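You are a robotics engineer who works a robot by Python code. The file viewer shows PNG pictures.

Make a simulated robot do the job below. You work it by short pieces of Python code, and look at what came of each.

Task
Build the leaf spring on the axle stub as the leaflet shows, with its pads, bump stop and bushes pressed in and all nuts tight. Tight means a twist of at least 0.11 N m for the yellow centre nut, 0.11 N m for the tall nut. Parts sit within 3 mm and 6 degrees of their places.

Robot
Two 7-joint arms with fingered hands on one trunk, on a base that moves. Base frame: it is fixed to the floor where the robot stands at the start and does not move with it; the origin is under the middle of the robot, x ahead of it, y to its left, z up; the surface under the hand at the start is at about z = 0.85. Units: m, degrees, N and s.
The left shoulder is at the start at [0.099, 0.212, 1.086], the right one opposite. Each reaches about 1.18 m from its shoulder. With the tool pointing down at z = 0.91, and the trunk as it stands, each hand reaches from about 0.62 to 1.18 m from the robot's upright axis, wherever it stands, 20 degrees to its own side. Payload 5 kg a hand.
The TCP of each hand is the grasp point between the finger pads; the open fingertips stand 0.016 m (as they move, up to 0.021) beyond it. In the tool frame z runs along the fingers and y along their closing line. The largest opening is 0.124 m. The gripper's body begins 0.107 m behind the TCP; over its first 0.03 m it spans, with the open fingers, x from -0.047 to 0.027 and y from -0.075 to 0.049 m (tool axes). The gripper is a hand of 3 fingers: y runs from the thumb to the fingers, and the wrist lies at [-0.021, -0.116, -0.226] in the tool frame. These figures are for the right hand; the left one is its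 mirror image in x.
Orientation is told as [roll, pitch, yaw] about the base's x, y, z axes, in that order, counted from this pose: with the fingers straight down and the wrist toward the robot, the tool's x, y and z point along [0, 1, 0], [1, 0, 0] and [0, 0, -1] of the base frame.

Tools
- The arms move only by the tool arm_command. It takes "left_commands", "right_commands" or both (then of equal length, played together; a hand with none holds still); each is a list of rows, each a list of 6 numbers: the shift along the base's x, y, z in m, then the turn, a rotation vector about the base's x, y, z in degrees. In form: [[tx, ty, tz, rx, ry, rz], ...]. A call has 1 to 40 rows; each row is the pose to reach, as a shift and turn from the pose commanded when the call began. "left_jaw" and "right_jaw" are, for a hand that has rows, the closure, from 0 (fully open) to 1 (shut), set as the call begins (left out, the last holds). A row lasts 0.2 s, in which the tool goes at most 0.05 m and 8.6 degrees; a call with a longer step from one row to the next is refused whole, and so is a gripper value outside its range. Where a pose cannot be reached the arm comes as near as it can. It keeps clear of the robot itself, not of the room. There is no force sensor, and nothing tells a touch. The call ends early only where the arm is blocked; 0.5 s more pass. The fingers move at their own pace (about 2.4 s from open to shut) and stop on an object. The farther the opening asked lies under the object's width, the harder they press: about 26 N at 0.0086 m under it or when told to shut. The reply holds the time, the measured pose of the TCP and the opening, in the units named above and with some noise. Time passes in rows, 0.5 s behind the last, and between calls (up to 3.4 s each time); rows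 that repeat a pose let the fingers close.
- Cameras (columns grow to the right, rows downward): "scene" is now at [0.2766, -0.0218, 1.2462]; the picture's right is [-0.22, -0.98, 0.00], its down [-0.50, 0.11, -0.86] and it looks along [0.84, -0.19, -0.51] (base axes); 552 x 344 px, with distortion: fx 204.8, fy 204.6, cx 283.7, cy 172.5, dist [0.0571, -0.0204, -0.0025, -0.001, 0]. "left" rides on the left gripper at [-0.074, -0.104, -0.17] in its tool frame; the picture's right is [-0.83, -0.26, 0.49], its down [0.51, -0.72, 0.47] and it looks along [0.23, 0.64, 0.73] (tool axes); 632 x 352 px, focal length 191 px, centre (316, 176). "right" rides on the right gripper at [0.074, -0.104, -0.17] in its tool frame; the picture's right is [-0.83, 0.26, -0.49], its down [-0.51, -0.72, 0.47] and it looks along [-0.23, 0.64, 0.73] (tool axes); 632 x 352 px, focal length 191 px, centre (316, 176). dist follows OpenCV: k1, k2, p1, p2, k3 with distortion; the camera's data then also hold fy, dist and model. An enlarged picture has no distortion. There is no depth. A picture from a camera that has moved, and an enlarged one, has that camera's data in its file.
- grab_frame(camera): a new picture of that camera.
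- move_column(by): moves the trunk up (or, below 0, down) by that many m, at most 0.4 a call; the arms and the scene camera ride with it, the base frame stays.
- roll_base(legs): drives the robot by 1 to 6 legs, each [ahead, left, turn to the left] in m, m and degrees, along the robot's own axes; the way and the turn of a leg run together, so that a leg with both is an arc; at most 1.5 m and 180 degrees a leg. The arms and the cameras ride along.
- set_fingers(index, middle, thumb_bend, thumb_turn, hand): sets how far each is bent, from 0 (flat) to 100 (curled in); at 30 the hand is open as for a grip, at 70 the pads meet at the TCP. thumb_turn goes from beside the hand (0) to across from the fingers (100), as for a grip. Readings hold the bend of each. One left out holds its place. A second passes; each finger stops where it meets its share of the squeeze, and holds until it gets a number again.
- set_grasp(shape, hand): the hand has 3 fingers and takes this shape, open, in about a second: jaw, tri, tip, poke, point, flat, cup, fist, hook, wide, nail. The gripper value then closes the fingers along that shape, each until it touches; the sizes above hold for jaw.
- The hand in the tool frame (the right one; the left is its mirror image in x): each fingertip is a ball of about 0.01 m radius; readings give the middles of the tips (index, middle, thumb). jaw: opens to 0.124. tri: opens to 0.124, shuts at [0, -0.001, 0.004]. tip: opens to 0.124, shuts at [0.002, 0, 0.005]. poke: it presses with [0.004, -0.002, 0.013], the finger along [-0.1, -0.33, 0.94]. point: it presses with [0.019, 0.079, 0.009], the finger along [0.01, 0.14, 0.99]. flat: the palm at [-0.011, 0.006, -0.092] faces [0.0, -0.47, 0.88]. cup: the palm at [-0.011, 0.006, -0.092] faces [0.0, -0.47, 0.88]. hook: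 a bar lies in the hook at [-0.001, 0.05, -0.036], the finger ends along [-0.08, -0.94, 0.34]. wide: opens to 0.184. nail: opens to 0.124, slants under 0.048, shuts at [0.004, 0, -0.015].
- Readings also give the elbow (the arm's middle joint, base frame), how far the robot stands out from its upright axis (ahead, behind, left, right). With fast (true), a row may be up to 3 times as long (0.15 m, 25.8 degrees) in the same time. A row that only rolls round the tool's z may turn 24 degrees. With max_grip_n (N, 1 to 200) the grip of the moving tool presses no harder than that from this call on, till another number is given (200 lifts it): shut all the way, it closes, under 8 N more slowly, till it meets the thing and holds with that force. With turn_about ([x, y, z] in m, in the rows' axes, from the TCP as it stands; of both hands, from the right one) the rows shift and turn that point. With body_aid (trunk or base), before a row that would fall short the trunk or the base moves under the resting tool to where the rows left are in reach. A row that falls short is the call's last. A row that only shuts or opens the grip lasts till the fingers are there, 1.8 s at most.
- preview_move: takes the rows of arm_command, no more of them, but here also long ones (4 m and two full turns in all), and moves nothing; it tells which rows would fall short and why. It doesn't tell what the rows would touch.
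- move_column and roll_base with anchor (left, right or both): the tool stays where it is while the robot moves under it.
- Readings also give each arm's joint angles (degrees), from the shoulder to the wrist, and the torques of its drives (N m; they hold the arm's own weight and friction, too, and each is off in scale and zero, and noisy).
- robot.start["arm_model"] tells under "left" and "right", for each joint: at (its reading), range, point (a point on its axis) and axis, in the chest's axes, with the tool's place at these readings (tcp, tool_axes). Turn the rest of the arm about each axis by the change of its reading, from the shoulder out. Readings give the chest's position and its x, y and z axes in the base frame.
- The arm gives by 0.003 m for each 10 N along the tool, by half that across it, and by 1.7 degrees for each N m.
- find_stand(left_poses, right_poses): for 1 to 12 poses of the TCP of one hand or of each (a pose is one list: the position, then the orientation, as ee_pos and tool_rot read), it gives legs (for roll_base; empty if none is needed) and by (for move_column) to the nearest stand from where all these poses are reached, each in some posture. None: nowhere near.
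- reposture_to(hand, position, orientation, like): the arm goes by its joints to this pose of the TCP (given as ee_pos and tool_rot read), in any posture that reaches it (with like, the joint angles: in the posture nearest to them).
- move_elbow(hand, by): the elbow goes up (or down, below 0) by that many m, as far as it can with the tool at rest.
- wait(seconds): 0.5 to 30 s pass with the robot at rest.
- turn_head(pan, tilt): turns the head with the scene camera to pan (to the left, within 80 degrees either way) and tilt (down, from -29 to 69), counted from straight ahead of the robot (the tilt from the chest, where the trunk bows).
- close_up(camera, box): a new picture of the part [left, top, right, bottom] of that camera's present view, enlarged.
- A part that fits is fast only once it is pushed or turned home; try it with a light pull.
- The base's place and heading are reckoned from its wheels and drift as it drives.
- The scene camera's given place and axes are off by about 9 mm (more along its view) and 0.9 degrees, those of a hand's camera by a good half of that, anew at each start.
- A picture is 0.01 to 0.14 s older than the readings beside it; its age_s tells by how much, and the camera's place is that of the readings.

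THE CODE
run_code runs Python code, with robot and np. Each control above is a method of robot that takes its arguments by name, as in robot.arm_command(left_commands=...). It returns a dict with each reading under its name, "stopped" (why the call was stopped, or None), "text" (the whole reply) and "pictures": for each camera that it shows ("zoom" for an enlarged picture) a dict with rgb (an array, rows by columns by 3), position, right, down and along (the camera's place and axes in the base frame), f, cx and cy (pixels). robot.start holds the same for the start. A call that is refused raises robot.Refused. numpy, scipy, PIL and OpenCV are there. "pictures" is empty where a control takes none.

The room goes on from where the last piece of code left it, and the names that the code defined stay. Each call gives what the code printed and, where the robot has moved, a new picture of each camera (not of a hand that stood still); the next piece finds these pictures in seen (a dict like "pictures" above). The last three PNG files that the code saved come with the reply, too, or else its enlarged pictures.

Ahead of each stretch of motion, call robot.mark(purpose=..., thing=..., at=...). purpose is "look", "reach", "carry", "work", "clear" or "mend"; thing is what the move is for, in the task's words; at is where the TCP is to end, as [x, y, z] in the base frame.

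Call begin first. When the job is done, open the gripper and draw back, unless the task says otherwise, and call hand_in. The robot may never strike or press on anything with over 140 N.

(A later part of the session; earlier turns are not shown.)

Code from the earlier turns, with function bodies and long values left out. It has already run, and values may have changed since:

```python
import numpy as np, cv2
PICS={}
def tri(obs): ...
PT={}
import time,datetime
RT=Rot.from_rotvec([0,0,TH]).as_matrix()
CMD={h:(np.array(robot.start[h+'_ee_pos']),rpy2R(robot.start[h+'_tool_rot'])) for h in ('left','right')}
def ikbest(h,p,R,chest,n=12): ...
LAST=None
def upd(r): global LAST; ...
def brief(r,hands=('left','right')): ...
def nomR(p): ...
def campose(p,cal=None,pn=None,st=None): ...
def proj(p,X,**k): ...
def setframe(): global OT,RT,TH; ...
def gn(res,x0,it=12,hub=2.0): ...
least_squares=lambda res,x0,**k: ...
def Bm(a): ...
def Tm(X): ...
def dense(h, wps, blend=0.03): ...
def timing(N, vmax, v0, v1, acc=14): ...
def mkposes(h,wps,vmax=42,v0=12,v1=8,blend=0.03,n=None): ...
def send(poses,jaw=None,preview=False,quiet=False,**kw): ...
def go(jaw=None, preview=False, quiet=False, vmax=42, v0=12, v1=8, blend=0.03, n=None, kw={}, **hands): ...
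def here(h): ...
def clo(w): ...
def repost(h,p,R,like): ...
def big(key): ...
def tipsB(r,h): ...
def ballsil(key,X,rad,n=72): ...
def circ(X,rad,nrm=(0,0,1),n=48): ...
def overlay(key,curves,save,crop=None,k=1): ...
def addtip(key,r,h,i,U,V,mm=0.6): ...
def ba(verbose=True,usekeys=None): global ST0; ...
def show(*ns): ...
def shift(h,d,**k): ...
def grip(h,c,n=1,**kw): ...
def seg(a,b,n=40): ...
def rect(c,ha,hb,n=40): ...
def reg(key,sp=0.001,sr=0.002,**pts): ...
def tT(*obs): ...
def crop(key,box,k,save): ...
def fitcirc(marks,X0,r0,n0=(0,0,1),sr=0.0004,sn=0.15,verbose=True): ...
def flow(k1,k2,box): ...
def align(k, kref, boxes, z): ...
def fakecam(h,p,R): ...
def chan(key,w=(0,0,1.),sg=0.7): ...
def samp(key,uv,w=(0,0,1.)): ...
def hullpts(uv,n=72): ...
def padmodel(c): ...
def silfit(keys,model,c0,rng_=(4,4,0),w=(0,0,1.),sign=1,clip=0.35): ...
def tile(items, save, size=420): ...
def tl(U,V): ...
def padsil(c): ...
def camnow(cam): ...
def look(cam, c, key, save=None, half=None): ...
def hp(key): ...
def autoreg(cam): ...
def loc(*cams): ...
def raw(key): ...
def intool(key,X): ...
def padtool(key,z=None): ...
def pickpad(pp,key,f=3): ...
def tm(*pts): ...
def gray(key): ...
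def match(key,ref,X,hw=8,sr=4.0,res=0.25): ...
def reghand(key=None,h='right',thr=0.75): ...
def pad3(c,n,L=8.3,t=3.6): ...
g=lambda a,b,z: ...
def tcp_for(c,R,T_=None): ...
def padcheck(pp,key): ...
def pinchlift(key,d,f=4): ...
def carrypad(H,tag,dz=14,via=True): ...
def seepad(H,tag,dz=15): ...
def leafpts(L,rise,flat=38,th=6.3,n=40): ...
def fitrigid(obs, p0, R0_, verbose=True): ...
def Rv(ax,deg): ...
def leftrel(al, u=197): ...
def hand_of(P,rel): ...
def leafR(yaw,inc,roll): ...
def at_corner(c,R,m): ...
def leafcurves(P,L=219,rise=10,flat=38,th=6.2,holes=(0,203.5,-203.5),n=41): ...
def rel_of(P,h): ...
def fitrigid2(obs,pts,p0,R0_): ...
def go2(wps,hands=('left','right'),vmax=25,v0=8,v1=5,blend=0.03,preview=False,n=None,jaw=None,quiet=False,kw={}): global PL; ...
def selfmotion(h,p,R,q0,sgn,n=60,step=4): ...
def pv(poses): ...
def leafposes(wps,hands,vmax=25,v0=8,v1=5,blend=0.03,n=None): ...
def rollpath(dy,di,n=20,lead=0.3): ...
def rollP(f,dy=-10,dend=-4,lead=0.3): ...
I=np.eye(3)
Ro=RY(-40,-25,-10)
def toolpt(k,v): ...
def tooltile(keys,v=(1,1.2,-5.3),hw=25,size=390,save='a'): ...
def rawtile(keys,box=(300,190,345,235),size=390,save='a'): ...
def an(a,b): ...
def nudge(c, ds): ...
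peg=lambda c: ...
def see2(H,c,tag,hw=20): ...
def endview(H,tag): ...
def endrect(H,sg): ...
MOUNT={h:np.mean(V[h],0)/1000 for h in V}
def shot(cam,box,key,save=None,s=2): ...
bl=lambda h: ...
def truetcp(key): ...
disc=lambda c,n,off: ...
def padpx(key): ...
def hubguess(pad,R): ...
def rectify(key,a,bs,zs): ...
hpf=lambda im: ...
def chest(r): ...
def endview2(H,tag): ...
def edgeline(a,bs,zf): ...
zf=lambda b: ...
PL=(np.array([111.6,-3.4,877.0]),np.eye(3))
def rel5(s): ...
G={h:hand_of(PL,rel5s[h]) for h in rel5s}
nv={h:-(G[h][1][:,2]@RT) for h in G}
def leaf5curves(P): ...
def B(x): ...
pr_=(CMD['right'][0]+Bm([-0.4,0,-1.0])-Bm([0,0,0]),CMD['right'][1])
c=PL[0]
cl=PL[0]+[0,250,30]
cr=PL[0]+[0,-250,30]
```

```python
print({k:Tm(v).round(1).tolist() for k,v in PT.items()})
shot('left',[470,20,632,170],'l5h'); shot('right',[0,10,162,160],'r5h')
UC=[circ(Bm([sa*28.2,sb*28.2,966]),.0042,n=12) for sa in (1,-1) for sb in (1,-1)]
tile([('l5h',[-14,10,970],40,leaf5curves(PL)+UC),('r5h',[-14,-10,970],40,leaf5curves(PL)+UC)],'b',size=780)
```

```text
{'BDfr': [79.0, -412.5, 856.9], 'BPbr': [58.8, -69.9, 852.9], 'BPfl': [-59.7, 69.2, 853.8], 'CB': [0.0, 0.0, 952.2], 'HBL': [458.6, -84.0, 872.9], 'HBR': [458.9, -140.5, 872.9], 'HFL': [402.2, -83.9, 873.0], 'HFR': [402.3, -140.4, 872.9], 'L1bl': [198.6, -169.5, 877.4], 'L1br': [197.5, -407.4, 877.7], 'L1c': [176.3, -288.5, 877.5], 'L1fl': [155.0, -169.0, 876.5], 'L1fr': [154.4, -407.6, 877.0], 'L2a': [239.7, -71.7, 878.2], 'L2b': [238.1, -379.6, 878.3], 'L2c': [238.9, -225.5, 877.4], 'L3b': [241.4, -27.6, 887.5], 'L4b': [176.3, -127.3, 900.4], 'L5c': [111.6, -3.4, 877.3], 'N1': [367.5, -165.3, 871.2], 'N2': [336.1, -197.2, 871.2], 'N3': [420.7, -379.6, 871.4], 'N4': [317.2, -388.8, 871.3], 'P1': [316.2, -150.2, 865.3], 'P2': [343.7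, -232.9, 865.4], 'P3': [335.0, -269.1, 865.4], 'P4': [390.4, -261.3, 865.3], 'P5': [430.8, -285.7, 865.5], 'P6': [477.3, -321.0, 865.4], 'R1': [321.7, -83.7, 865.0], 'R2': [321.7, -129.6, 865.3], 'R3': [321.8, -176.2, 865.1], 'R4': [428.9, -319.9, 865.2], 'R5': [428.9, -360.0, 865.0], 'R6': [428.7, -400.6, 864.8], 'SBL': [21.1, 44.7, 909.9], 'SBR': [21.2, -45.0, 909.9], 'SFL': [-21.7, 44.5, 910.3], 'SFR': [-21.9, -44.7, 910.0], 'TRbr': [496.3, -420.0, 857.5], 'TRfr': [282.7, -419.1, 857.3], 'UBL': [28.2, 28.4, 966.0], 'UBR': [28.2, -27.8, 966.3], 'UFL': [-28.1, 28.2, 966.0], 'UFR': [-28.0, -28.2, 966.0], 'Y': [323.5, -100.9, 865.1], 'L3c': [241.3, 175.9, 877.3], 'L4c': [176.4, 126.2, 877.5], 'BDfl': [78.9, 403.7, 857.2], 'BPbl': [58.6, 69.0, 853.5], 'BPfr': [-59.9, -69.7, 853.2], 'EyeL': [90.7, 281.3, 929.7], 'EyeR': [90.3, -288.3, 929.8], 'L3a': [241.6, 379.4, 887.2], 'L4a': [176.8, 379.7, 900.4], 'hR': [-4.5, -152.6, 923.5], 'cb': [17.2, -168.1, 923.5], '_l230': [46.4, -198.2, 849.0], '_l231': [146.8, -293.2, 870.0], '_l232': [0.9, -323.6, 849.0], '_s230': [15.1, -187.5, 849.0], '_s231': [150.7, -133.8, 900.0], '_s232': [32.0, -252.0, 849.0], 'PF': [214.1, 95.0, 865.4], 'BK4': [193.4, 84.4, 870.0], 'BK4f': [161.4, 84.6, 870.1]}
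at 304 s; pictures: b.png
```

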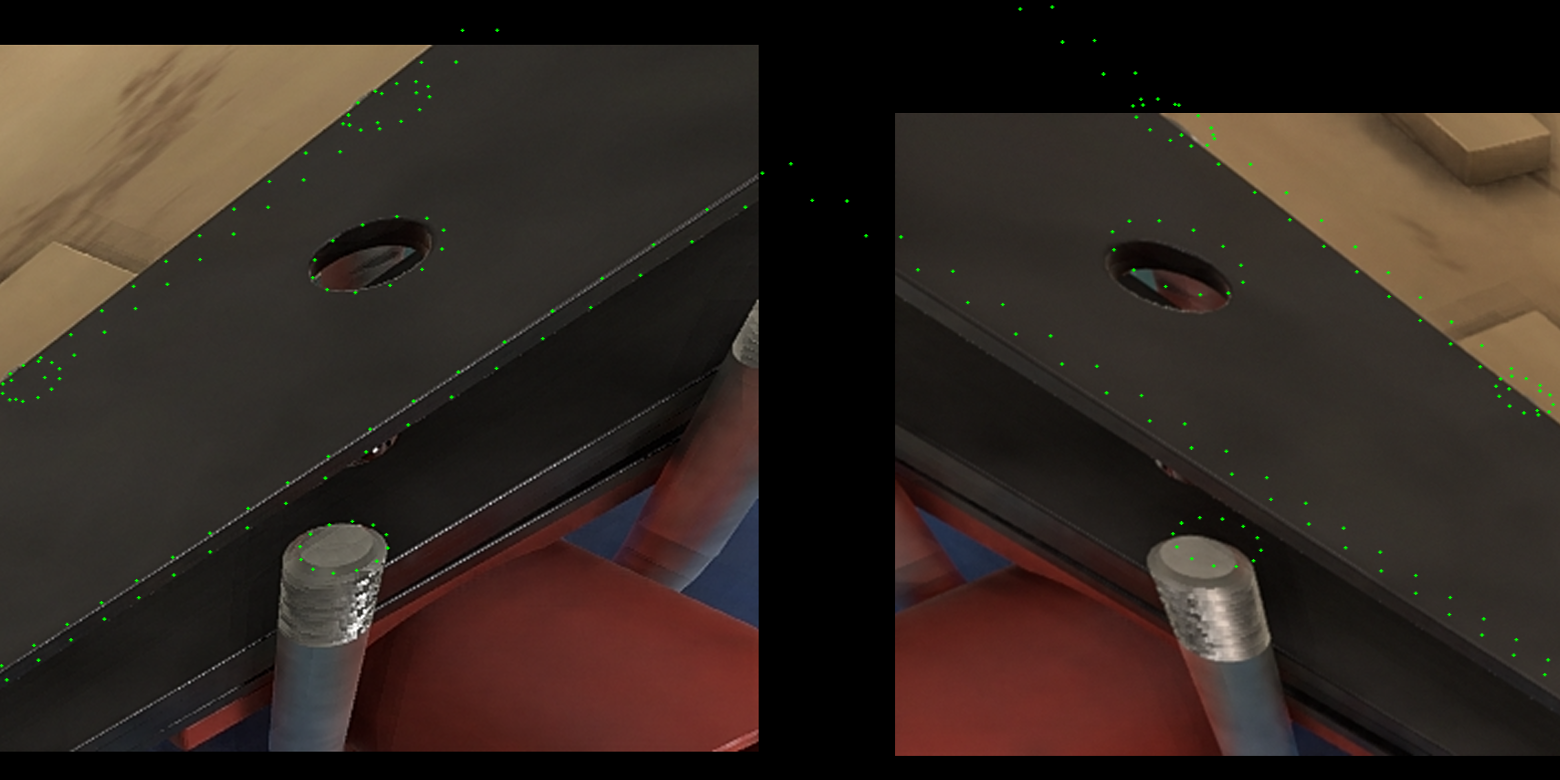

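```python
k,U,V=tl(337,545); reg(k,UFL=(U,V))
k,U,V=tl(1198,557); reg(k,UFR=(U,V))
oL=tl(371,255); oR=tl(1168,277)
tile([('sl5c',PL[0],45,leaf5curves(PL)+UC)],'a',size=520)
oS=tl(262,262)
print(tT(oL,oR,oS), tT(oL,oR), tT(oL,oS), tT(oR,oS))
X5=tT(oL,oR,oS)[0]
P5_=(X5,I)
tile([('sl5c',X5+[-10,0,-10],45,leaf5curves(P5_)+UC),('l5h',[-14,10,970],40,leaf5curves(P5_)+UC),('r5h',[-14,-10,970],40,leaf5curves(P5_)+UC)],'b',size=530)
tile([('sl5a',cl,65,leaf5curves(P5_)),('sl5b',cr,65,leaf5curves(P5_))],'a',size=780)
```

```text
reg l5h [-0.5  0.1 -0.1  0.1  0.3 -0.2] res 0.1
reg r5h [ 2.8 -1.   0.8 -0.5 -1.7 -0.8] res 0.4
(array([  0.6,  -0.4, 978. ]), [0.16, 0.15, 0.12]) (array([  0.6,  -0.5, 977.9]), [0.13, 0.13]) (array([  0.3,  -0.3, 978.2]), [0.03, 0.03]) (array([  0.9,  -0.3, 977.7]), [0.01, 0.01])
at 304 s; pictures: b.png, a.png
```

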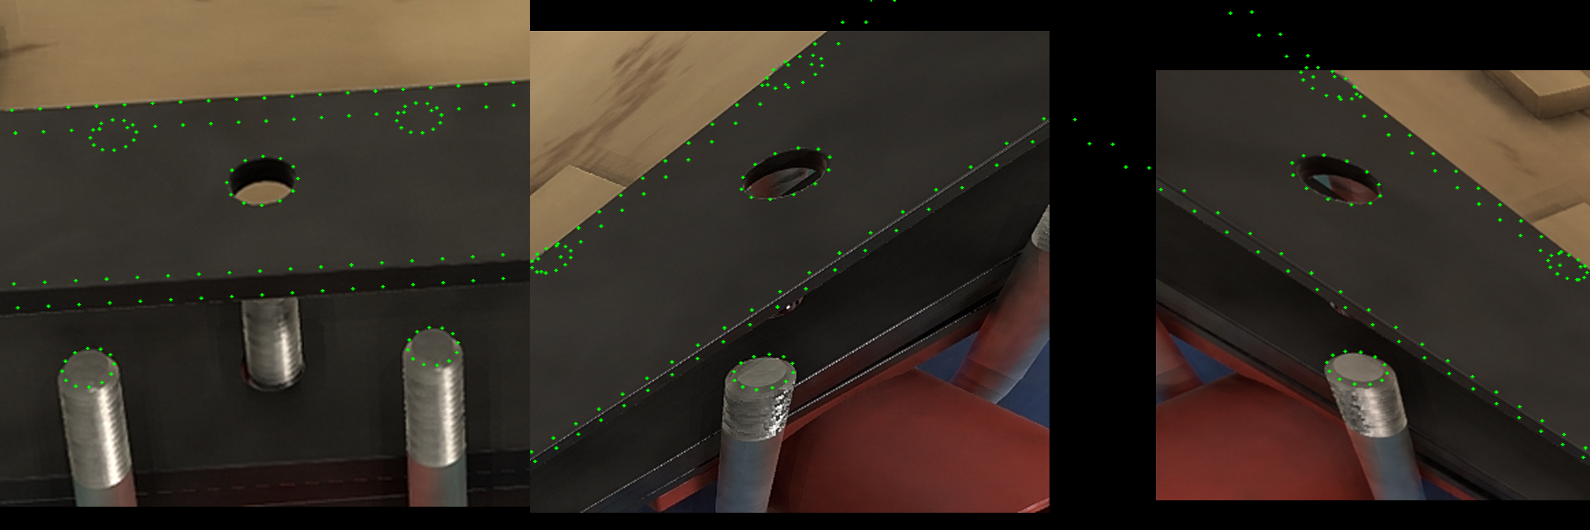

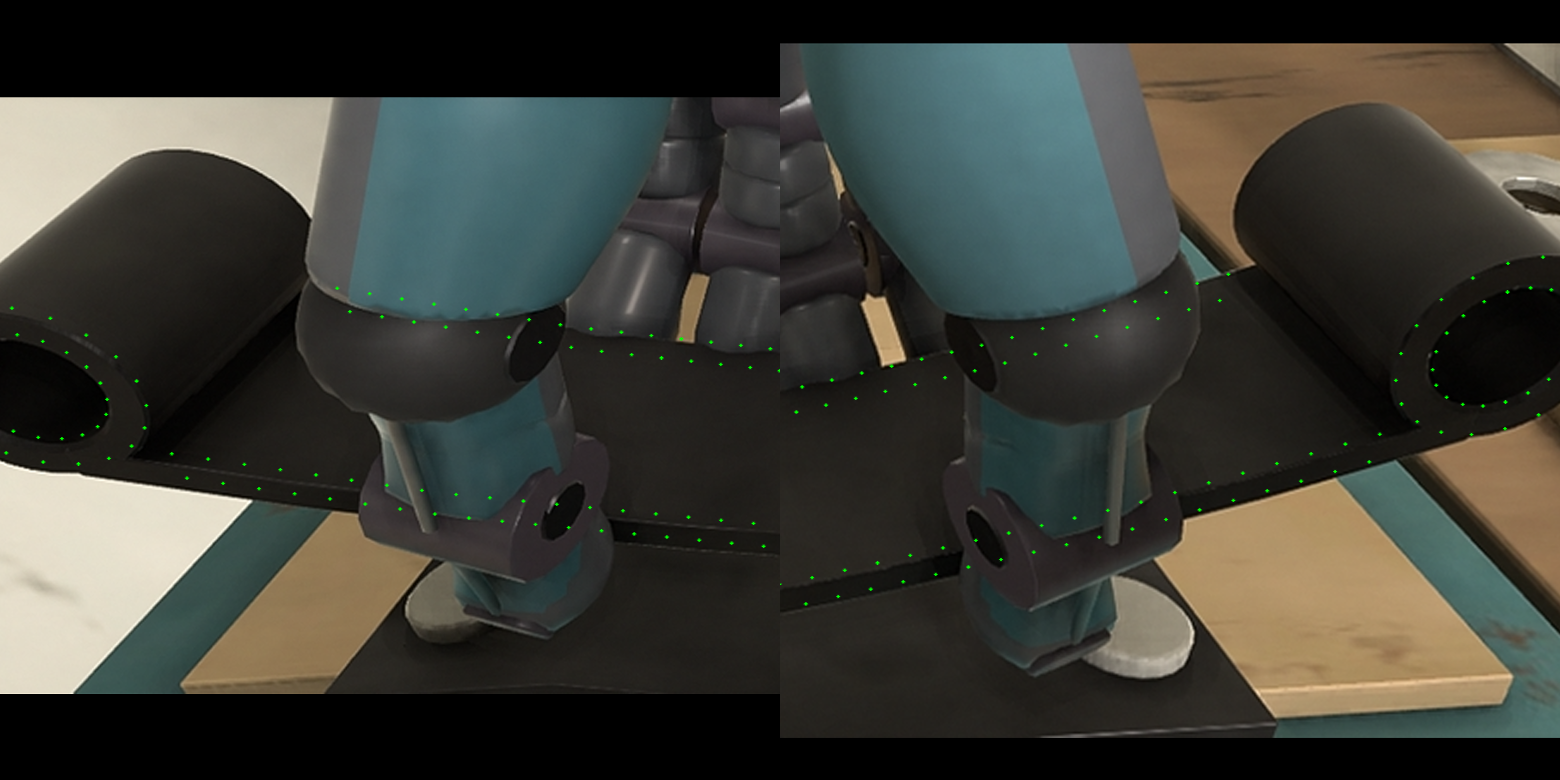

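```python
PL=(np.array([0.4,-0.4,978.]),I); REL={h:rel_of(PL,h) for h in ('left','right')}
r=go2([(np.array([0,0,958.8]),I)],vmax=7,v0=4,v1=3)
def stackview(tag,z=None):
    loc('scene'); c=PL[0]
    look('scene',c,'s'+tag); shot('left',[470,20,632,170],'l'+tag); shot('right',[0,10,162,160],'r'+tag)
    cur=leaf5curves(PL)+UC+[circ(Bm([0,0,952.2]),.0042,n=12)]
    tile([('s'+tag,[-5,0,c[2]],45,cur),('l'+tag,[-14,10,c[2]+4],40,cur),('r'+tag,[-14,-10,c[2]+4],40,cur)],'b',size=530)
stackview('5i')
```

```text
clock 305.2 stopped None
left T [ -1.4 214.4 982.4] rpy [13.8 -0.4  0.2] w 0.0361 jaw bend [60.0, 59.0, 57.0, 100.0] 
   tips [[-0.0078, 0.0264, 0.005], [0.0151, 0.0258, 0.0047], [0.0003, -0.0324, 0.0041]] 
   q [-12.3, 118.3, 64.5, 141.2, 71.5, -86.2, 73.8] tau [26.52, 12.64, 14.95, -4.54, -1.65, 1.03, 0.39] elbow [-0.269  0.595  1.247]
right T [   0.4 -215.1  982. ] rpy [-13.6   0.1   0. ] w 0.0354 jaw bend [60.0, 60.0, 57.0, 100.0] 
   tips [[0.0091, 0.025, 0.0043], [-0.0145, 0.0258, 0.0049], [-0.0002, -0.0339, 0.0034]] 
   q [131.8, 56.1, -76.2, 139.9, 66.8, -105.0, 71.6] tau [29.48, -4.12, 16.08, -4.74, -1.87, 0.8, 0.12] elbow [-0.189 -0.611  1.124]
autoreg [('scene', 91)]
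at 305 s; pictures: scene, right, left, b.png
```

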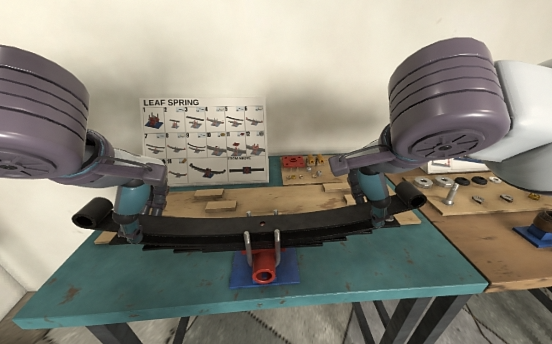

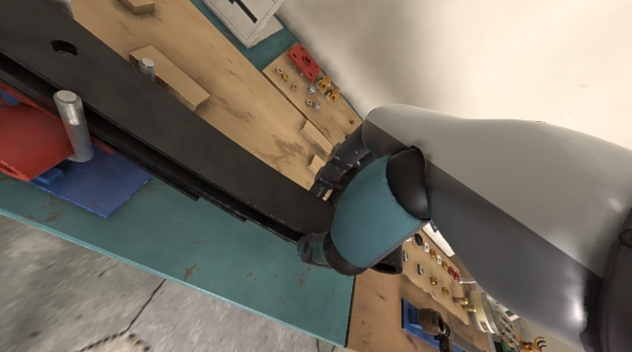

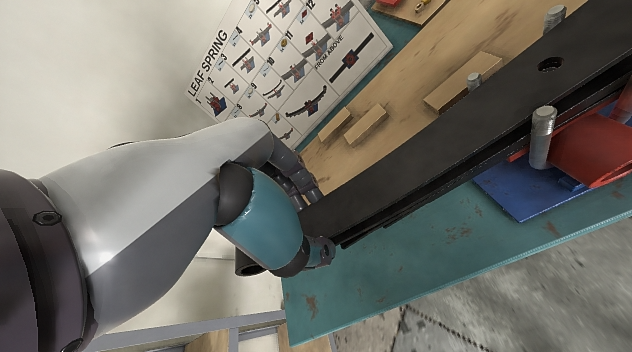

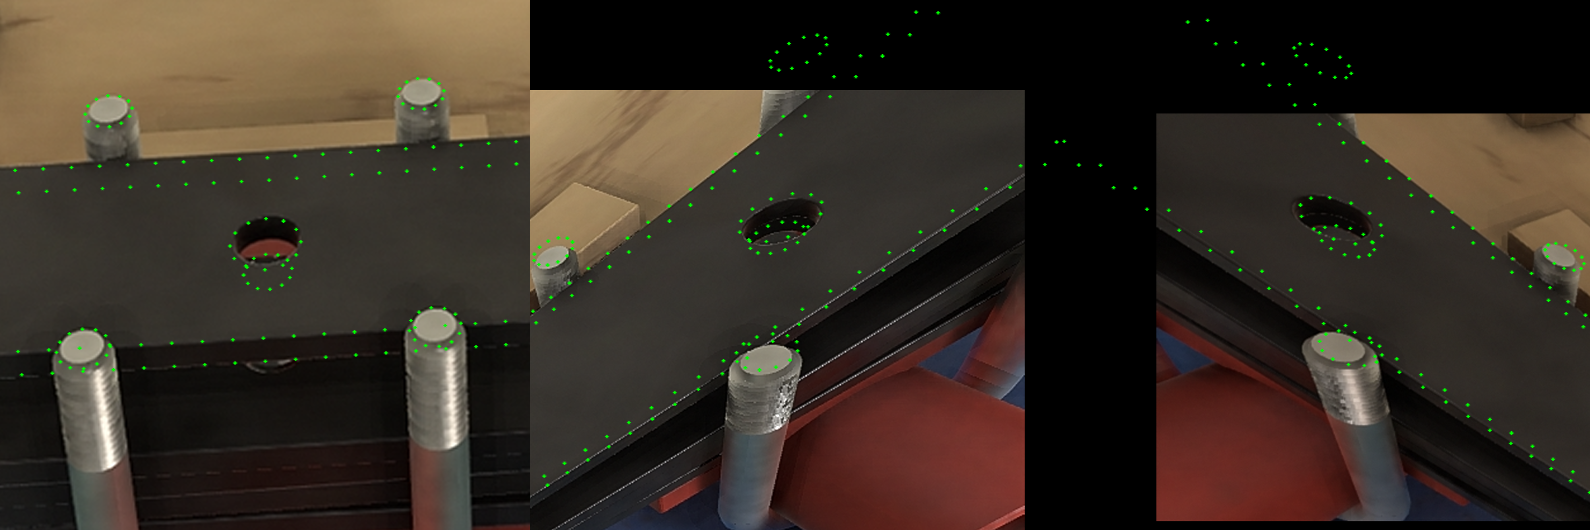

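```python
k,U,V=tl(766,359); reg(k,UFL=(U,V),UBL=tl(553,257)[1:])
k,U,V=tl(1338,349); reg(k,UFR=(U,V),UBR=tl(1558,255)[1:])
k,U,V=tl(82,347); reg(k,UFL=(U,V),UFR=tl(435,325)[1:],UBL=tl(109,109)[1:],UBR=tl(422,92)[1:])
oS=tl(267,241);oL=tl(783,222);oR=tl(1333,219)
print(tT(oL,oR,oS), tT(oL,oR), tT(oL,oS), tT(oR,oS))
```

```text
reg l5i [ 0.6 -1.   0.6 -0.8 -0.2  0.5] res 0.6
reg r5i [ 2.2 -1.  -1.3 -0.9 -0.7  1.2] res 1.8
reg s5i [ 1.6 -0.9 -0.3 -1.1 -0.6  2.1] res 2.2
(array([  0.1,  -0.3, 959.2]), [0.26, 0.29, 0.14]) (array([  0.1,  -0.4, 959.2]), [0.26, 0.26]) (array([ -0.4,  -0.2, 959.5]), [0.05, 0.05]) (array([  0.5,  -0.1, 958.8]), [0.07, 0.07])
at 305 s; pictures: none, as the robot has not moved
```

```python
PL=(np.array([0.1,-0.3,959.2]),I); REL={h:rel_of(PL,h) for h in ('left','right')}
r=go2([(np.array([0,0,950.]),I),(np.array([0,0,941.0]),I)],vmax=5,v0=3,v1=3)
stackview('5j')
cl=PL[0]+[0,250,30];cr=PL[0]+[0,-250,30]
look('scene',cl,'sl5a');look('scene',cr,'sl5b')
tile([('sl5a',cl,65,leaf5curves(PL)),('sl5b',cr,65,leaf5curves(PL))],'a',size=600)
```

```text
clock 306.7 stopped None
left T [ -0.9 214.5 964.8] rpy [13.8 -0.4  0.2] w 0.0348 jaw bend [59.0, 59.0, 57.0, 100.0] 
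   tips [[-0.0078, 0.0264, 0.005], [0.0154, 0.0266, 0.0049], [0.0003, -0.0324, 0.0041]] 
   q [-13.4, 118.1, 63.2, 141.8, 69.2, -85.4, 74.9] tau [26.1, 12.98, 14.15, -4.54, -1.78, 0.61, 0.22] elbow [-0.27   0.598  1.24 ]
right T [  -0.5 -214.5  964.7] rpy [-13.5   0.2   0. ] w 0.0353 jaw bend [60.0, 60.0, 57.0, 100.0] 
   tips [[0.0091, 0.025, 0.0043], [-0.0145, 0.0258, 0.0049], [-0.0002, -0.0339, 0.0034]] 
   q [131.3, 56.4, -78.2, 140.5, 65.1, -103.8, 72.5] tau [29.3, -1.89, 15.48, -3.86, -2.13, 0.45, 0.17] elbow [-0.189 -0.613  1.119]
autoreg [('scene', 104)]
at 307 s; pictures: scene, right, left, b.png, a.png
```

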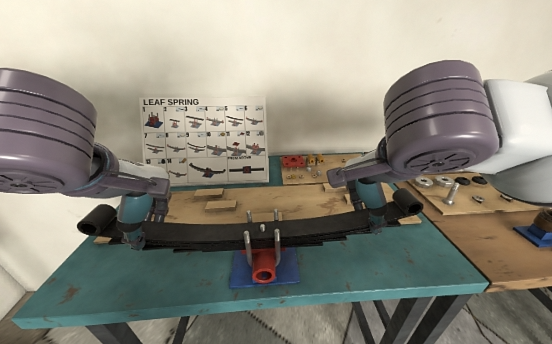

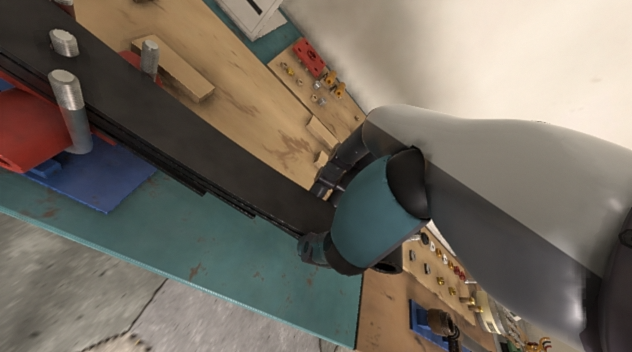

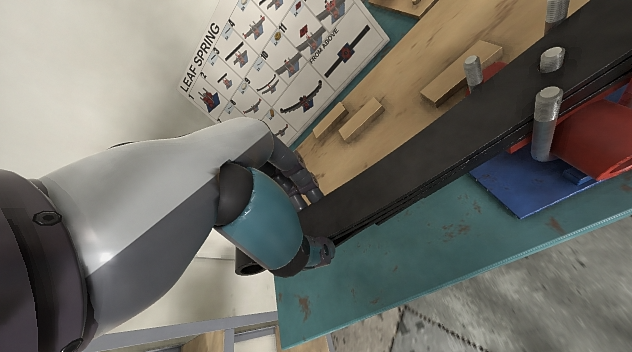

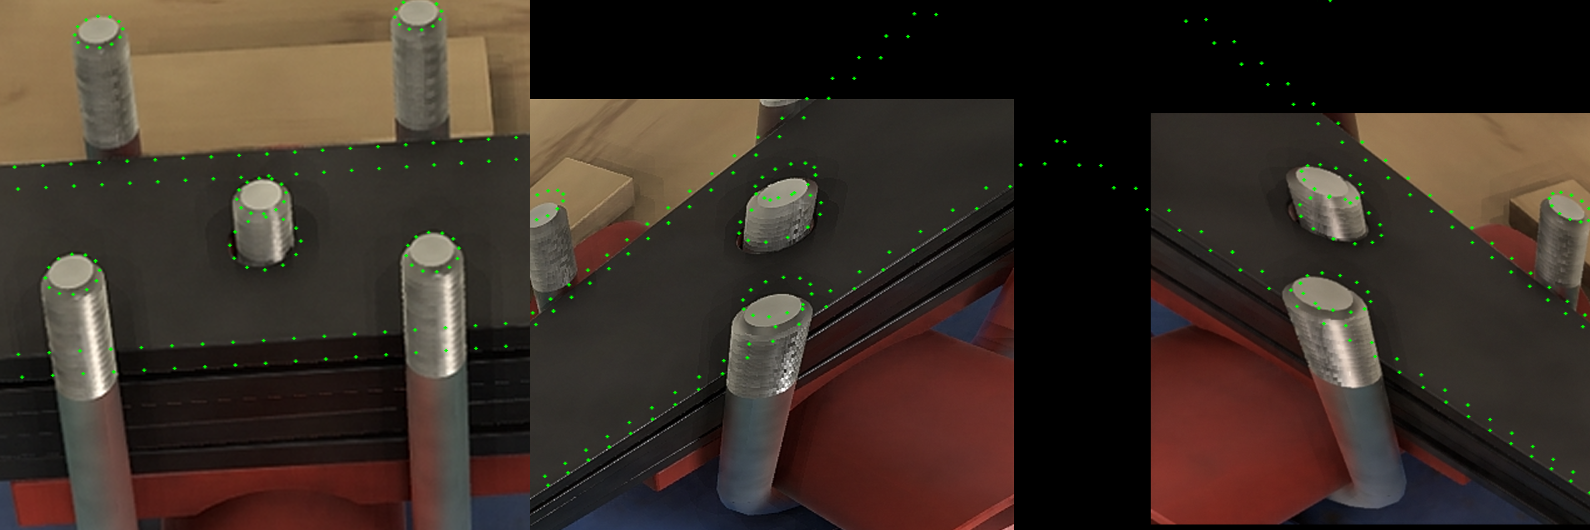

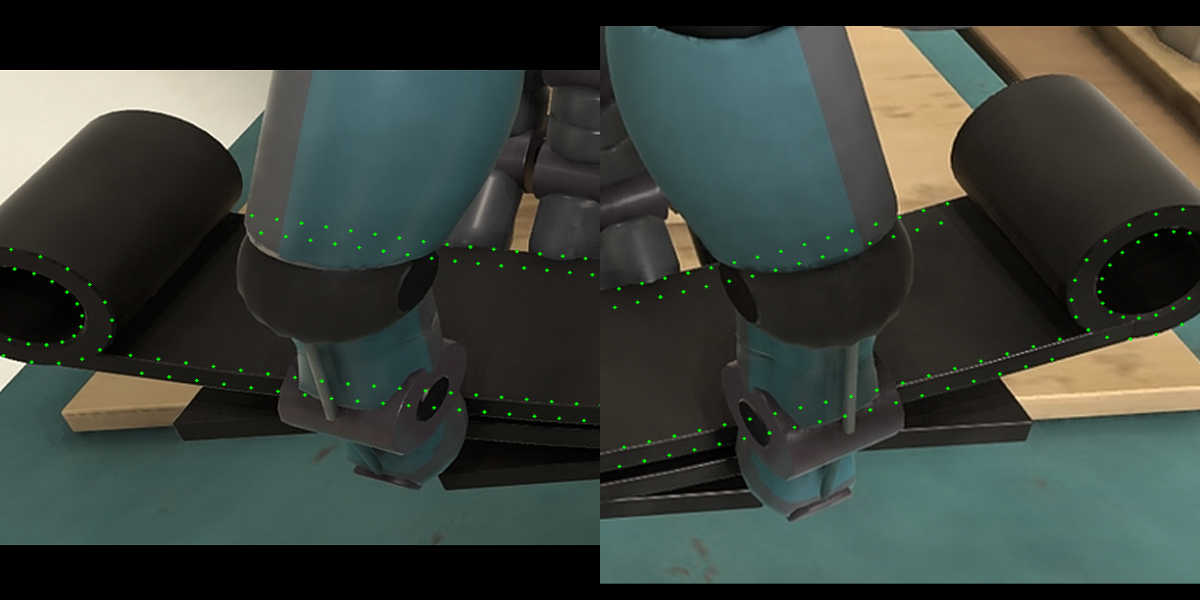

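```python
r=go2([(np.array([0,0,939.2]),I)],vmax=3,v0=3,v1=3)
robot.mark(purpose='clear',thing='main leaf',at=list(Bm([0,-205,1005])))
r=send({h:[CMD[h]]*2 for h in ('left','right')},{'left':clo(56),'right':clo(56)})
r=go(**{h:[(here(h)[0]+nv[h]*42,here(h)[1])] for h in ('left','right')},vmax=20,v0=8,v1=10)
PL=(np.array([0,0,941.5]),I)
loc('scene'); c=PL[0]
cl=PL[0]+[0,260,30];cr=PL[0]+[0,-260,30]
look('scene',cl,'sl5a',half=36);look('scene',cr,'sl5b',half=36);look('scene',c,'sl5c')
tile([('sl5a',cl,65,leaf5curves(PL)),('sl5c',c,45,leaf5curves(PL)+UC),('sl5b',cr,65,leaf5curves(PL))],'a',size=530)
print(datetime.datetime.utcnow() if hasattr(datetime,'datetime') else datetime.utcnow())
```

```text
clock 307.1 stopped None
left T [ -0.7 215.  963. ] rpy [13.8 -0.4  0.1] w 0.0348 jaw bend [59.0, 59.0, 57.0, 100.0] 
   tips [[-0.0078, 0.0264, 0.005], [0.0154, 0.0266, 0.0049], [0.0014, -0.0328, 0.0041]] 
   q [-13.5, 118.2, 63.0, 141.8, 69.0, -85.4, 75.0] tau [24.46, 13.05, 13.4, -4.27, -1.52, 1.06, 0.33] elbow [-0.266  0.598  1.238]
right T [  -0.7 -214.6  963.2] rpy [-13.5   0.2   0. ] w 0.0353 jaw bend [60.0, 60.0, 57.0, 100.0] 
   tips [[0.0091, 0.025, 0.0043], [-0.0154, 0.0252, 0.0042], [-0.0002, -0.0339, 0.0034]] 
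   q [131.2, 56.4, -78.2, 140.5, 64.9, -103.8, 72.5] tau [27.85, -2.61, 14.96, -4.45, -2.02, 0.38, 0.2] elbow [-0.191 -0.615  1.118]
clock 309.3 stopped None
left T [ -0.1 216.4 963. ] rpy [13.8 -0.4  0.1] w 0.0573 jaw bend [51.0, 52.0, 50.0, 100.0] 
   tips [[-0.0089, 0.0384, 0.0045], [0.0159, 0.0378, 0.005], [-0.0001, -0.039, 0.0032]] 
   q [-13.6, 118.2, 62.9, 141.8, 68.9, -85.2, 75.0] tau [23.87, 11.57, 12.08, -4.21, -1.0, 0.34, 0.12] elbow [-0.262  0.598  1.238]
right T [  -0.7 -214.7  963.1] rpy [-13.5   0.1   0. ] w 0.0565 jaw bend [52.0, 52.0, 52.0, 100.0] 
   tips [[0.0082, 0.0387, 0.0045], [-0.0153, 0.0379, 0.0054], [0.0012, -0.0391, 0.0033]] 
   q [131.1, 56.4, -78.2, 140.5, 64.8, -103.7, 72.4] tau [26.65, -2.04, 12.78, -4.08, -1.1, -0.22, 0.07] elbow [-0.191 -0.613  1.119]
clock 310.6 stopped None
left T [   0.3  205.1 1002.6] rpy [13.8 -0.4  0.1] w 0.0573 jaw bend [51.0, 52.0, 50.0, 100.0] 
   tips [[-0.0089, 0.0384, 0.0045], [0.0159, 0.0378, 0.005], [-0.0001, -0.039, 0.0032]] 
   q [-11.1, 119.8, 66.7, 139.9, 74.8, -87.2, 73.3] tau [22.0, 12.41, 11.48, -4.06, -1.1, 0.37, 0.14] elbow [-0.261  0.587  1.252]
right T [   0.2 -204.2 1004.4] rpy [-13.6   0.1   0. ] w 0.0565 jaw bend [52.0, 52.0, 52.0, 100.0] 
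   tips [[0.0082, 0.0387, 0.0045], [-0.0153, 0.0379, 0.0054], [0.0012, -0.0391, 0.0033]] 
   q [136.6, 54.3, -77.6, 138.5, 70.3, -105.2, 72.5] tau [25.32, -2.54, 12.81, -5.58, -1.21, -0.18, 0.14] elbow [-0.182 -0.602  1.144]
autoreg [('scene', 107)]
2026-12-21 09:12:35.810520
at 311 s; pictures: scene, right, left, a.png
```

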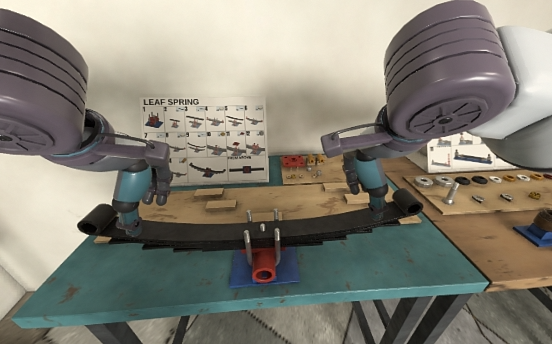

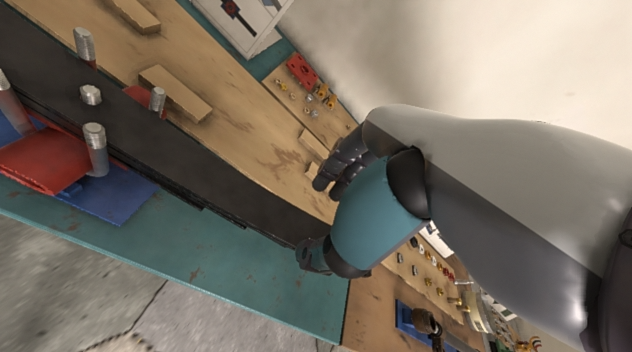

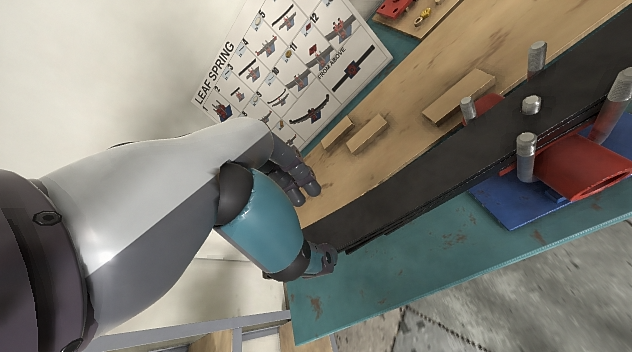

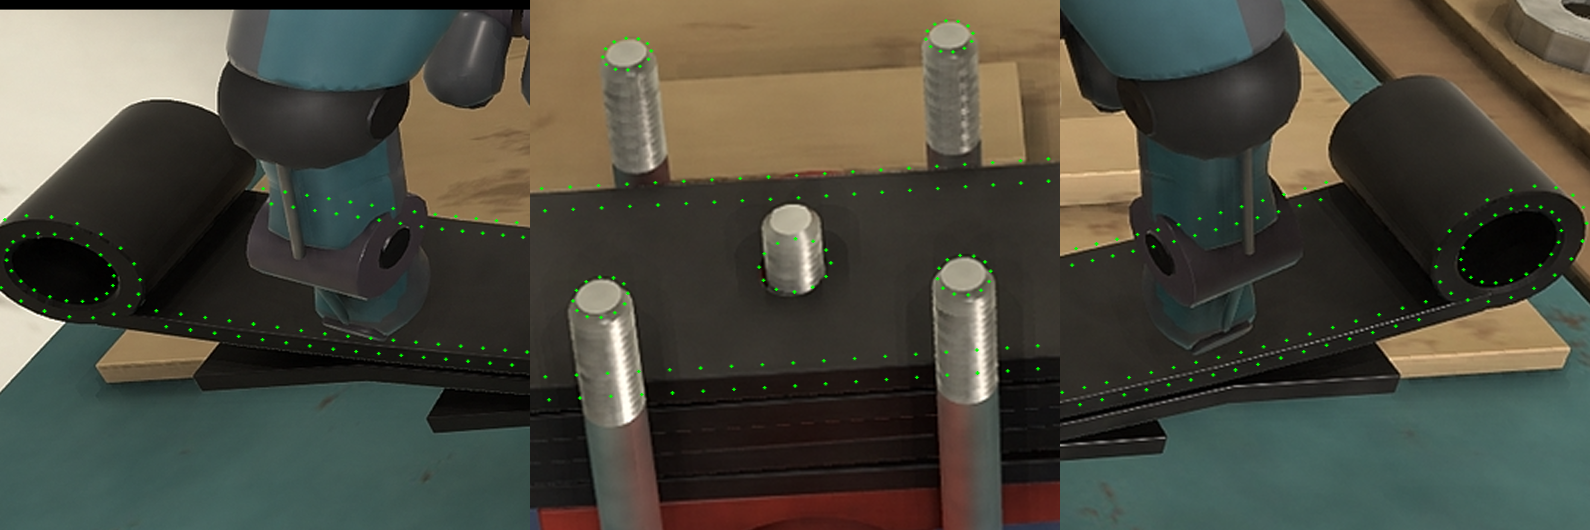

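```python
c=here('right')[0]
look('scene',c+[0,0,10],'sF1',half=34); shot('right',[250,120,430,290],'rF1')
tile([('sF1',c+[0,0,10],60,[]),('rF1',c+[0,0,10],60,[])],'a',size=780)
c=here('left')[0]
look('scene',c+[0,0,10],'sF2',half=34); shot('left',[202,120,382,290],'lF2')
tile([('sF2',c+[0,0,10],60,[]),('lF2',c+[0,0,10],60,[])],'b',size=780)
```

```text
at 311 s; pictures: a.png, b.png
```

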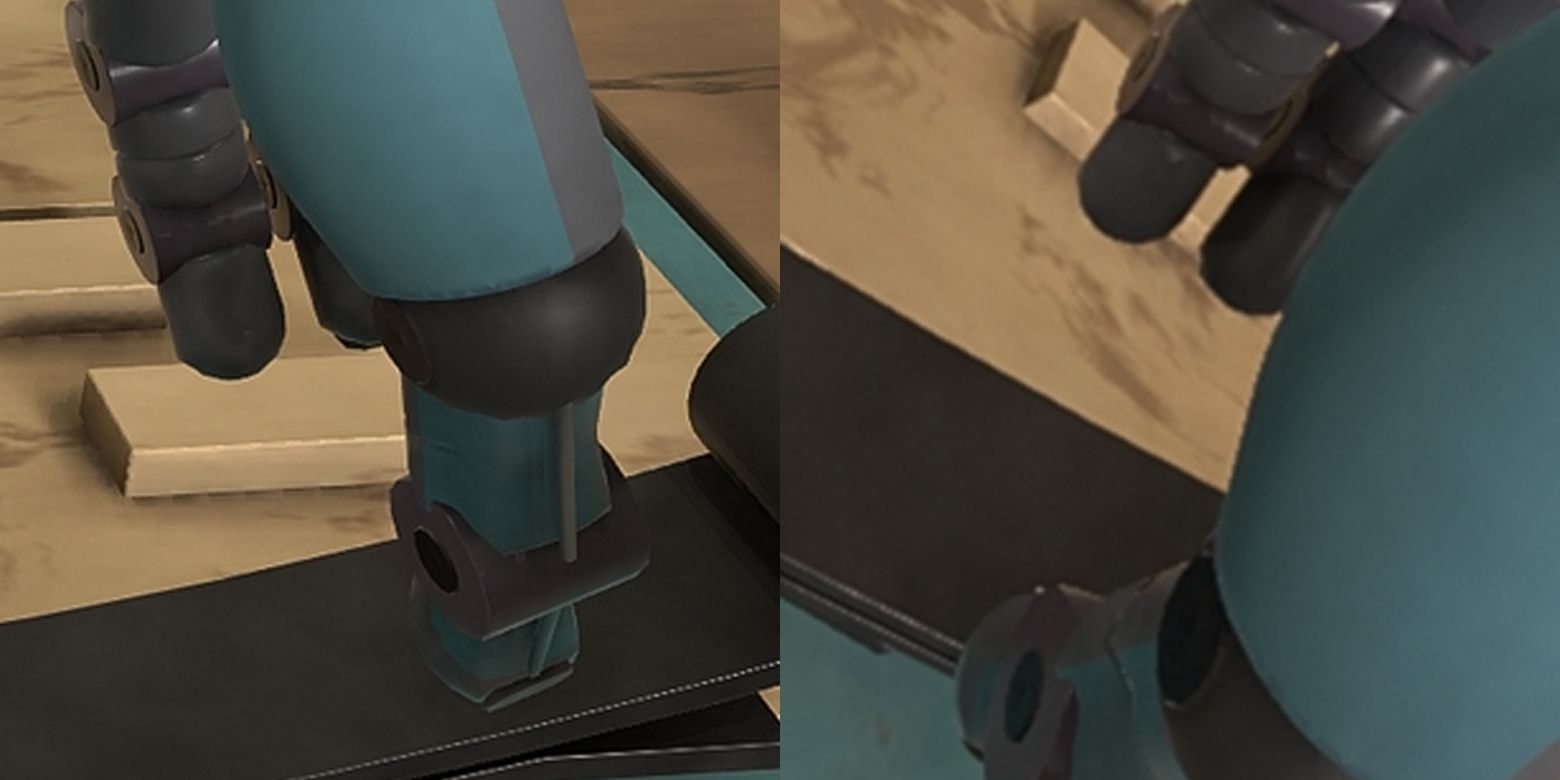

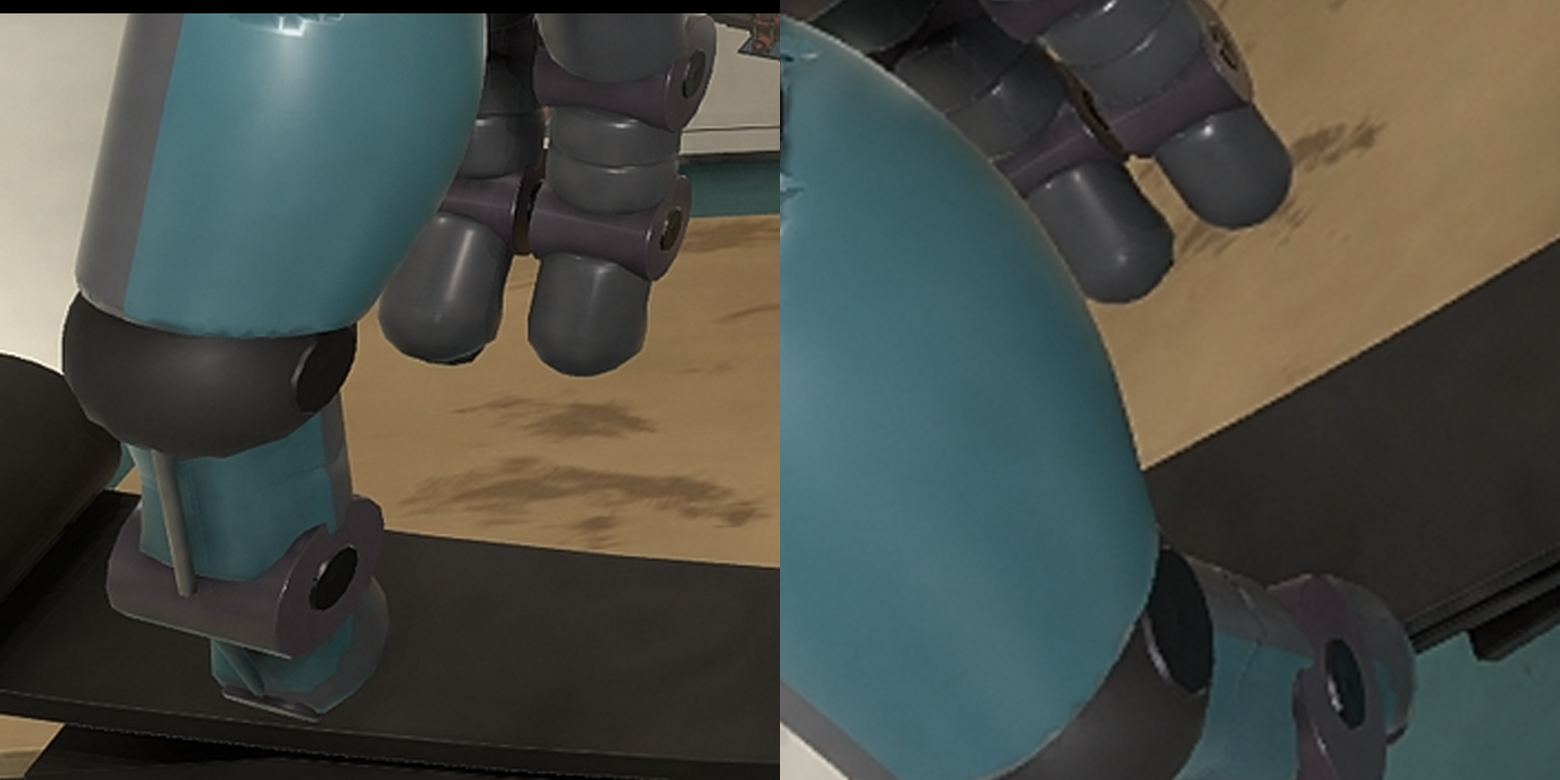

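```python
def tooltri(key,*obs):
    X,e=tri(obs); return intool(key,X).round(1),e
# left hand tiles are current
print('L thumb hub',tooltri('lF2',tl(334,579),tl(1345,684)))
print('L thumb knuckle',tooltri('lF2',tl(322,372),tl(1178,620)))
print('L index hub',tooltri('lF2',tl(672,229),tl(1224,48)))
print('L index ball',tooltri('lF2',tl(587,318),tl(1233,170)))
print('L middle ball',tooltri('lF2',tl(440,305),tl(1115,245)))
c=here('right')[0]
tile([('sF1',c+[0,0,10],60,[]),('rF1',c+[0,0,10],60,[])],'c',size=780)
print('R thumb hub',tooltri('rF1',tl(437,559),tl(1022,695)))
print('R thumb knuckle',tooltri('rF1',tl(402,340),tl(1189,632)))
print('R index hub',tooltri('rF1',tl(131,231),tl(1143,64)))
print('R index ball',tooltri('rF1',tl(227,322),tl(1136,186)))
import os; os.remove('c.png')
```

```text
L thumb hub (array([-12.2, -47.2, -19. ]), [np.float64(0.03), np.float64(0.03)])
L thumb knuckle (array([-16.4, -50.4, -60.5]), [np.float64(0.11), np.float64(0.11)])
L index hub (array([-20.9,  48.7, -10.9]), [np.float64(0.21), np.float64(0.21)])
L index ball (array([-10.6,  38.2,   2.8]), [np.float64(0.12), np.float64(0.12)])
L middle ball (array([14.2, 39.9,  5.7]), [np.float64(0.25), np.float64(0.25)])
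R thumb hub (array([ 12.7, -49.6, -23.9]), [np.float64(0.64), np.float64(0.64)])
R thumb knuckle (array([ 18. , -54.1, -65.7]), [np.float64(0.59), np.float64(0.59)])
R index hub (array([ 23.2,  36.7, -21.4]), [np.float64(1.13), np.float64(1.13)])
R index ball (array([10.6, 33.8, -1. ]), [np.float64(0.72), np.float64(0.72)])
at 311 s; pictures: none, as the robot has not moved
```

```python
print(MOUNT)
def campos(h,p,R): return np.array(p,float)+(R@MOUNT[h])@RT*1000
print(campos('left',[90,440,1080],Ro), campos('left',*here('left')))
Yc=np.array([323.5,-100.9,865.1])
look('scene',Yc,'sY0'); look('right',Yc,'rY0'); look('left',Yc,'lY0')
tile([(k,Yc,28,[]) for k in ['sY0','rY0','lY0']],'a',size=520)
ks=[k for k in ['T1','T2','T3','T4','T5','T6','T7'] if k in PICS]
ok=[]
for k in ks:
    u=proj(k,Bm(Yc)); im=big(k)
    if 0<u[0]<im.shape[1] and 0<u[1]<im.shape[0]: ok.append(k)
print(ok)
tile([(k,Yc,28,[]) for k in ok[:3]],'b',size=520)
```

```text
{'right': array([ 0.073 , -0.1035, -0.1707]), 'left': array([-0.0737, -0.1035, -0.17  ])}
[ -67.9074  516.2458 1199.5372] [-102.5301   93.1878 1150.504 ]
['T1', 'T5']
at 311 s; pictures: a.png, b.png
```

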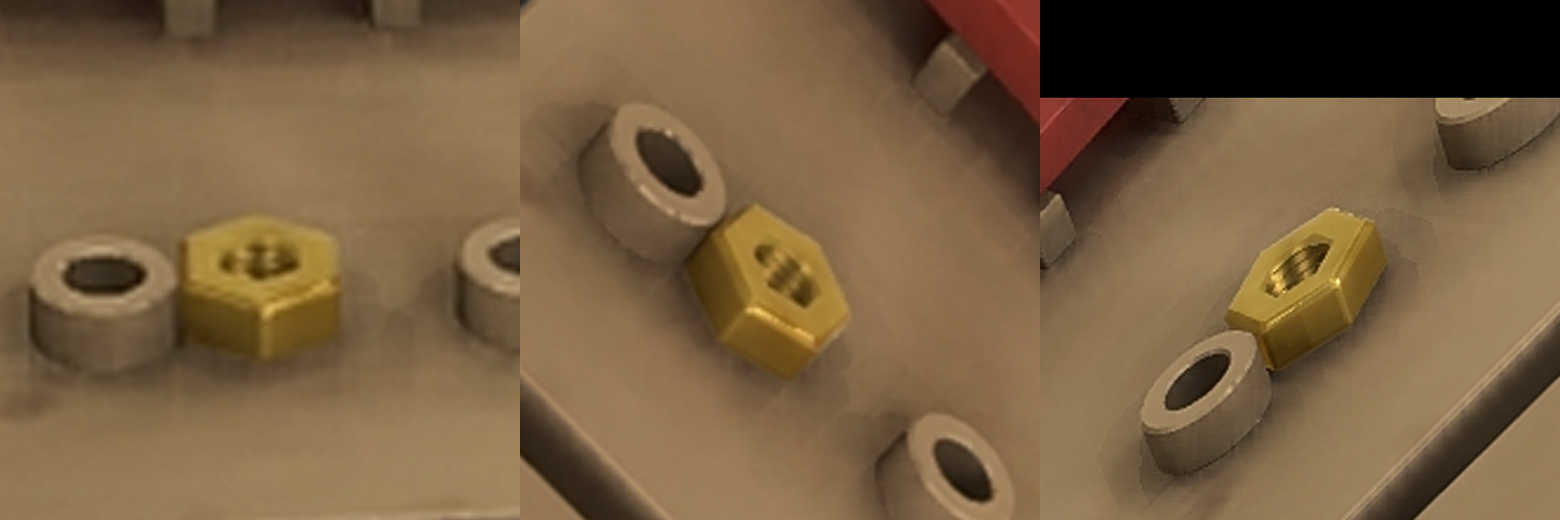

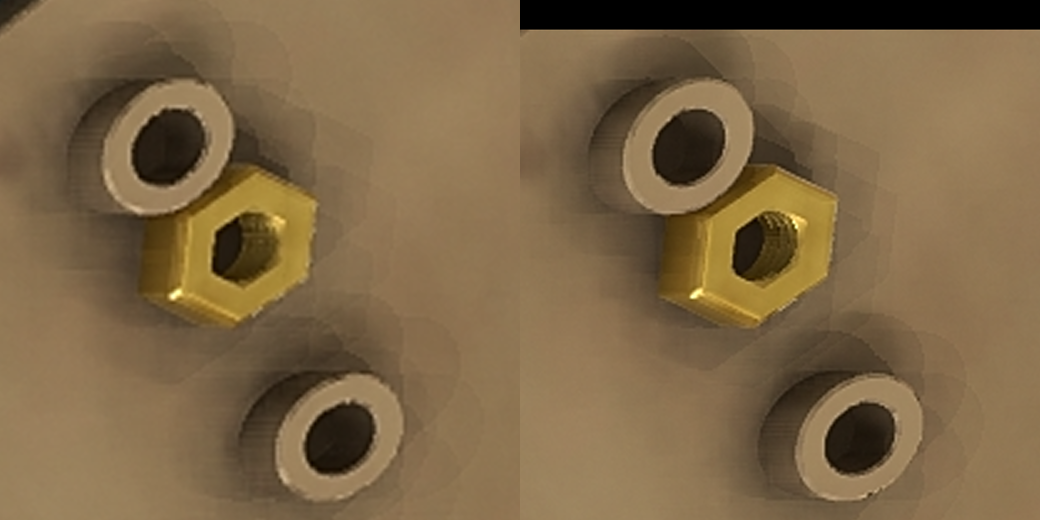

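```python
def hexpts(c,yaw,af,z=0,R=None):
    # c: centre (table mm); yaw: direction of a flat's normal
    an=np.radians(yaw+30+60*np.arange(6)); P_=np.c_[np.cos(an),np.sin(an),np.zeros(6)]*af/np.sqrt(3)+[0,0,z]
    if R is not None: P_=P_@R.T
    return np.array(c,float)+P_
def hexcur(c,yaw,af,h,R=None,m=4):
    out=[]
    for z in (0,-h):
        H_=hexpts(c,yaw,af,z,R); out.append(np.array([Bm(H_[i]+(H_[(i+1)%6]-H_[i])*t) for i in range(6) for t in np.arange(m)/m]))
    return out
def fithex(keys,c,yaw,af,h,chan=(1,0.6,-1.6),free=(1,1,0,1,1)):
    # silhouette fit with a per-picture image offset of zero
    def score(x):
        S=0
        for k in keys:
            Pn,Nn=hullpts(proj(k,np.vstack(hexcur(x[:3],x[3],x[4],h,m=1))))
            sc=np.linalg.norm(proj(k,Bm(x[:3]+[0,0,1]))-proj(k,Bm(x[:3]))); d=max(1.2,0.3*sc)
            S+=np.clip(samp(k,Pn-Nn*d,chan)-samp(k,Pn+Nn*d,chan),-.1,.5).mean()
        return S
    x=np.r_[c,yaw,af]; st=np.array([.8,.8,.5,3,.4])*free; best=score(x)
    for it in range(7):
        imp=True
        while imp:
            imp=False
            for i in range(5):
                if st[i]==0: continue
                for s_ in (1,-1):
                    y=x.copy(); y[i]+=s_*st[i]; v_=score(y)
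                    if v_>best+1e-6: best=v_; x=y; imp=True
        st=st/1.8
    return x.round(2),round(best/len(keys),3)
for k in ['sY0','rY0','lY0','T5']:
    bb=max([fithex([k],Yc+[da,db,0],30,17.5,7.8) for da in (-2,0,2) for db in (-2,0,2)],key=lambda t:t[1]); print(k,bb); globals()['hx_'+k]=bb[0]
tile([(k,Yc,20,hexcur(globals()['hx_'+k][:3],globals()['hx_'+k][3],globals()['hx_'+k][4],7.8)) for k in ['sY0','rY0','lY0','T5']],'a',size=400)
```

```text
code74:6: RuntimeWarning: divide by zero encountered in log
  if kk not in p: p[kk]=gaussian_filter(np.log(p['rgb'].astype(float)@np.array(w)+12),sg)
code74:6: RuntimeWarning: invalid value encountered in log
  if kk not in p: p[kk]=gaussian_filter(np.log(p['rgb'].astype(float)@np.array(w)+12),sg)
sY0 (array([ 323.98, -101.06,  865.1 ,   31.24,   15.69]), np.float64(0.181))
rY0 (array([ 322.87, -102.29,  865.1 ,   22.03,   15.82]), np.float64(0.195))
lY0 (array([ 323.13, -100.13,  865.1 ,   27.16,   15.53]), np.float64(0.246))
T5 (array([323.08, -98.44, 865.1 ,  26.  ,  16.08]), np.float64(0.217))
at 311 s; pictures: a.png
```

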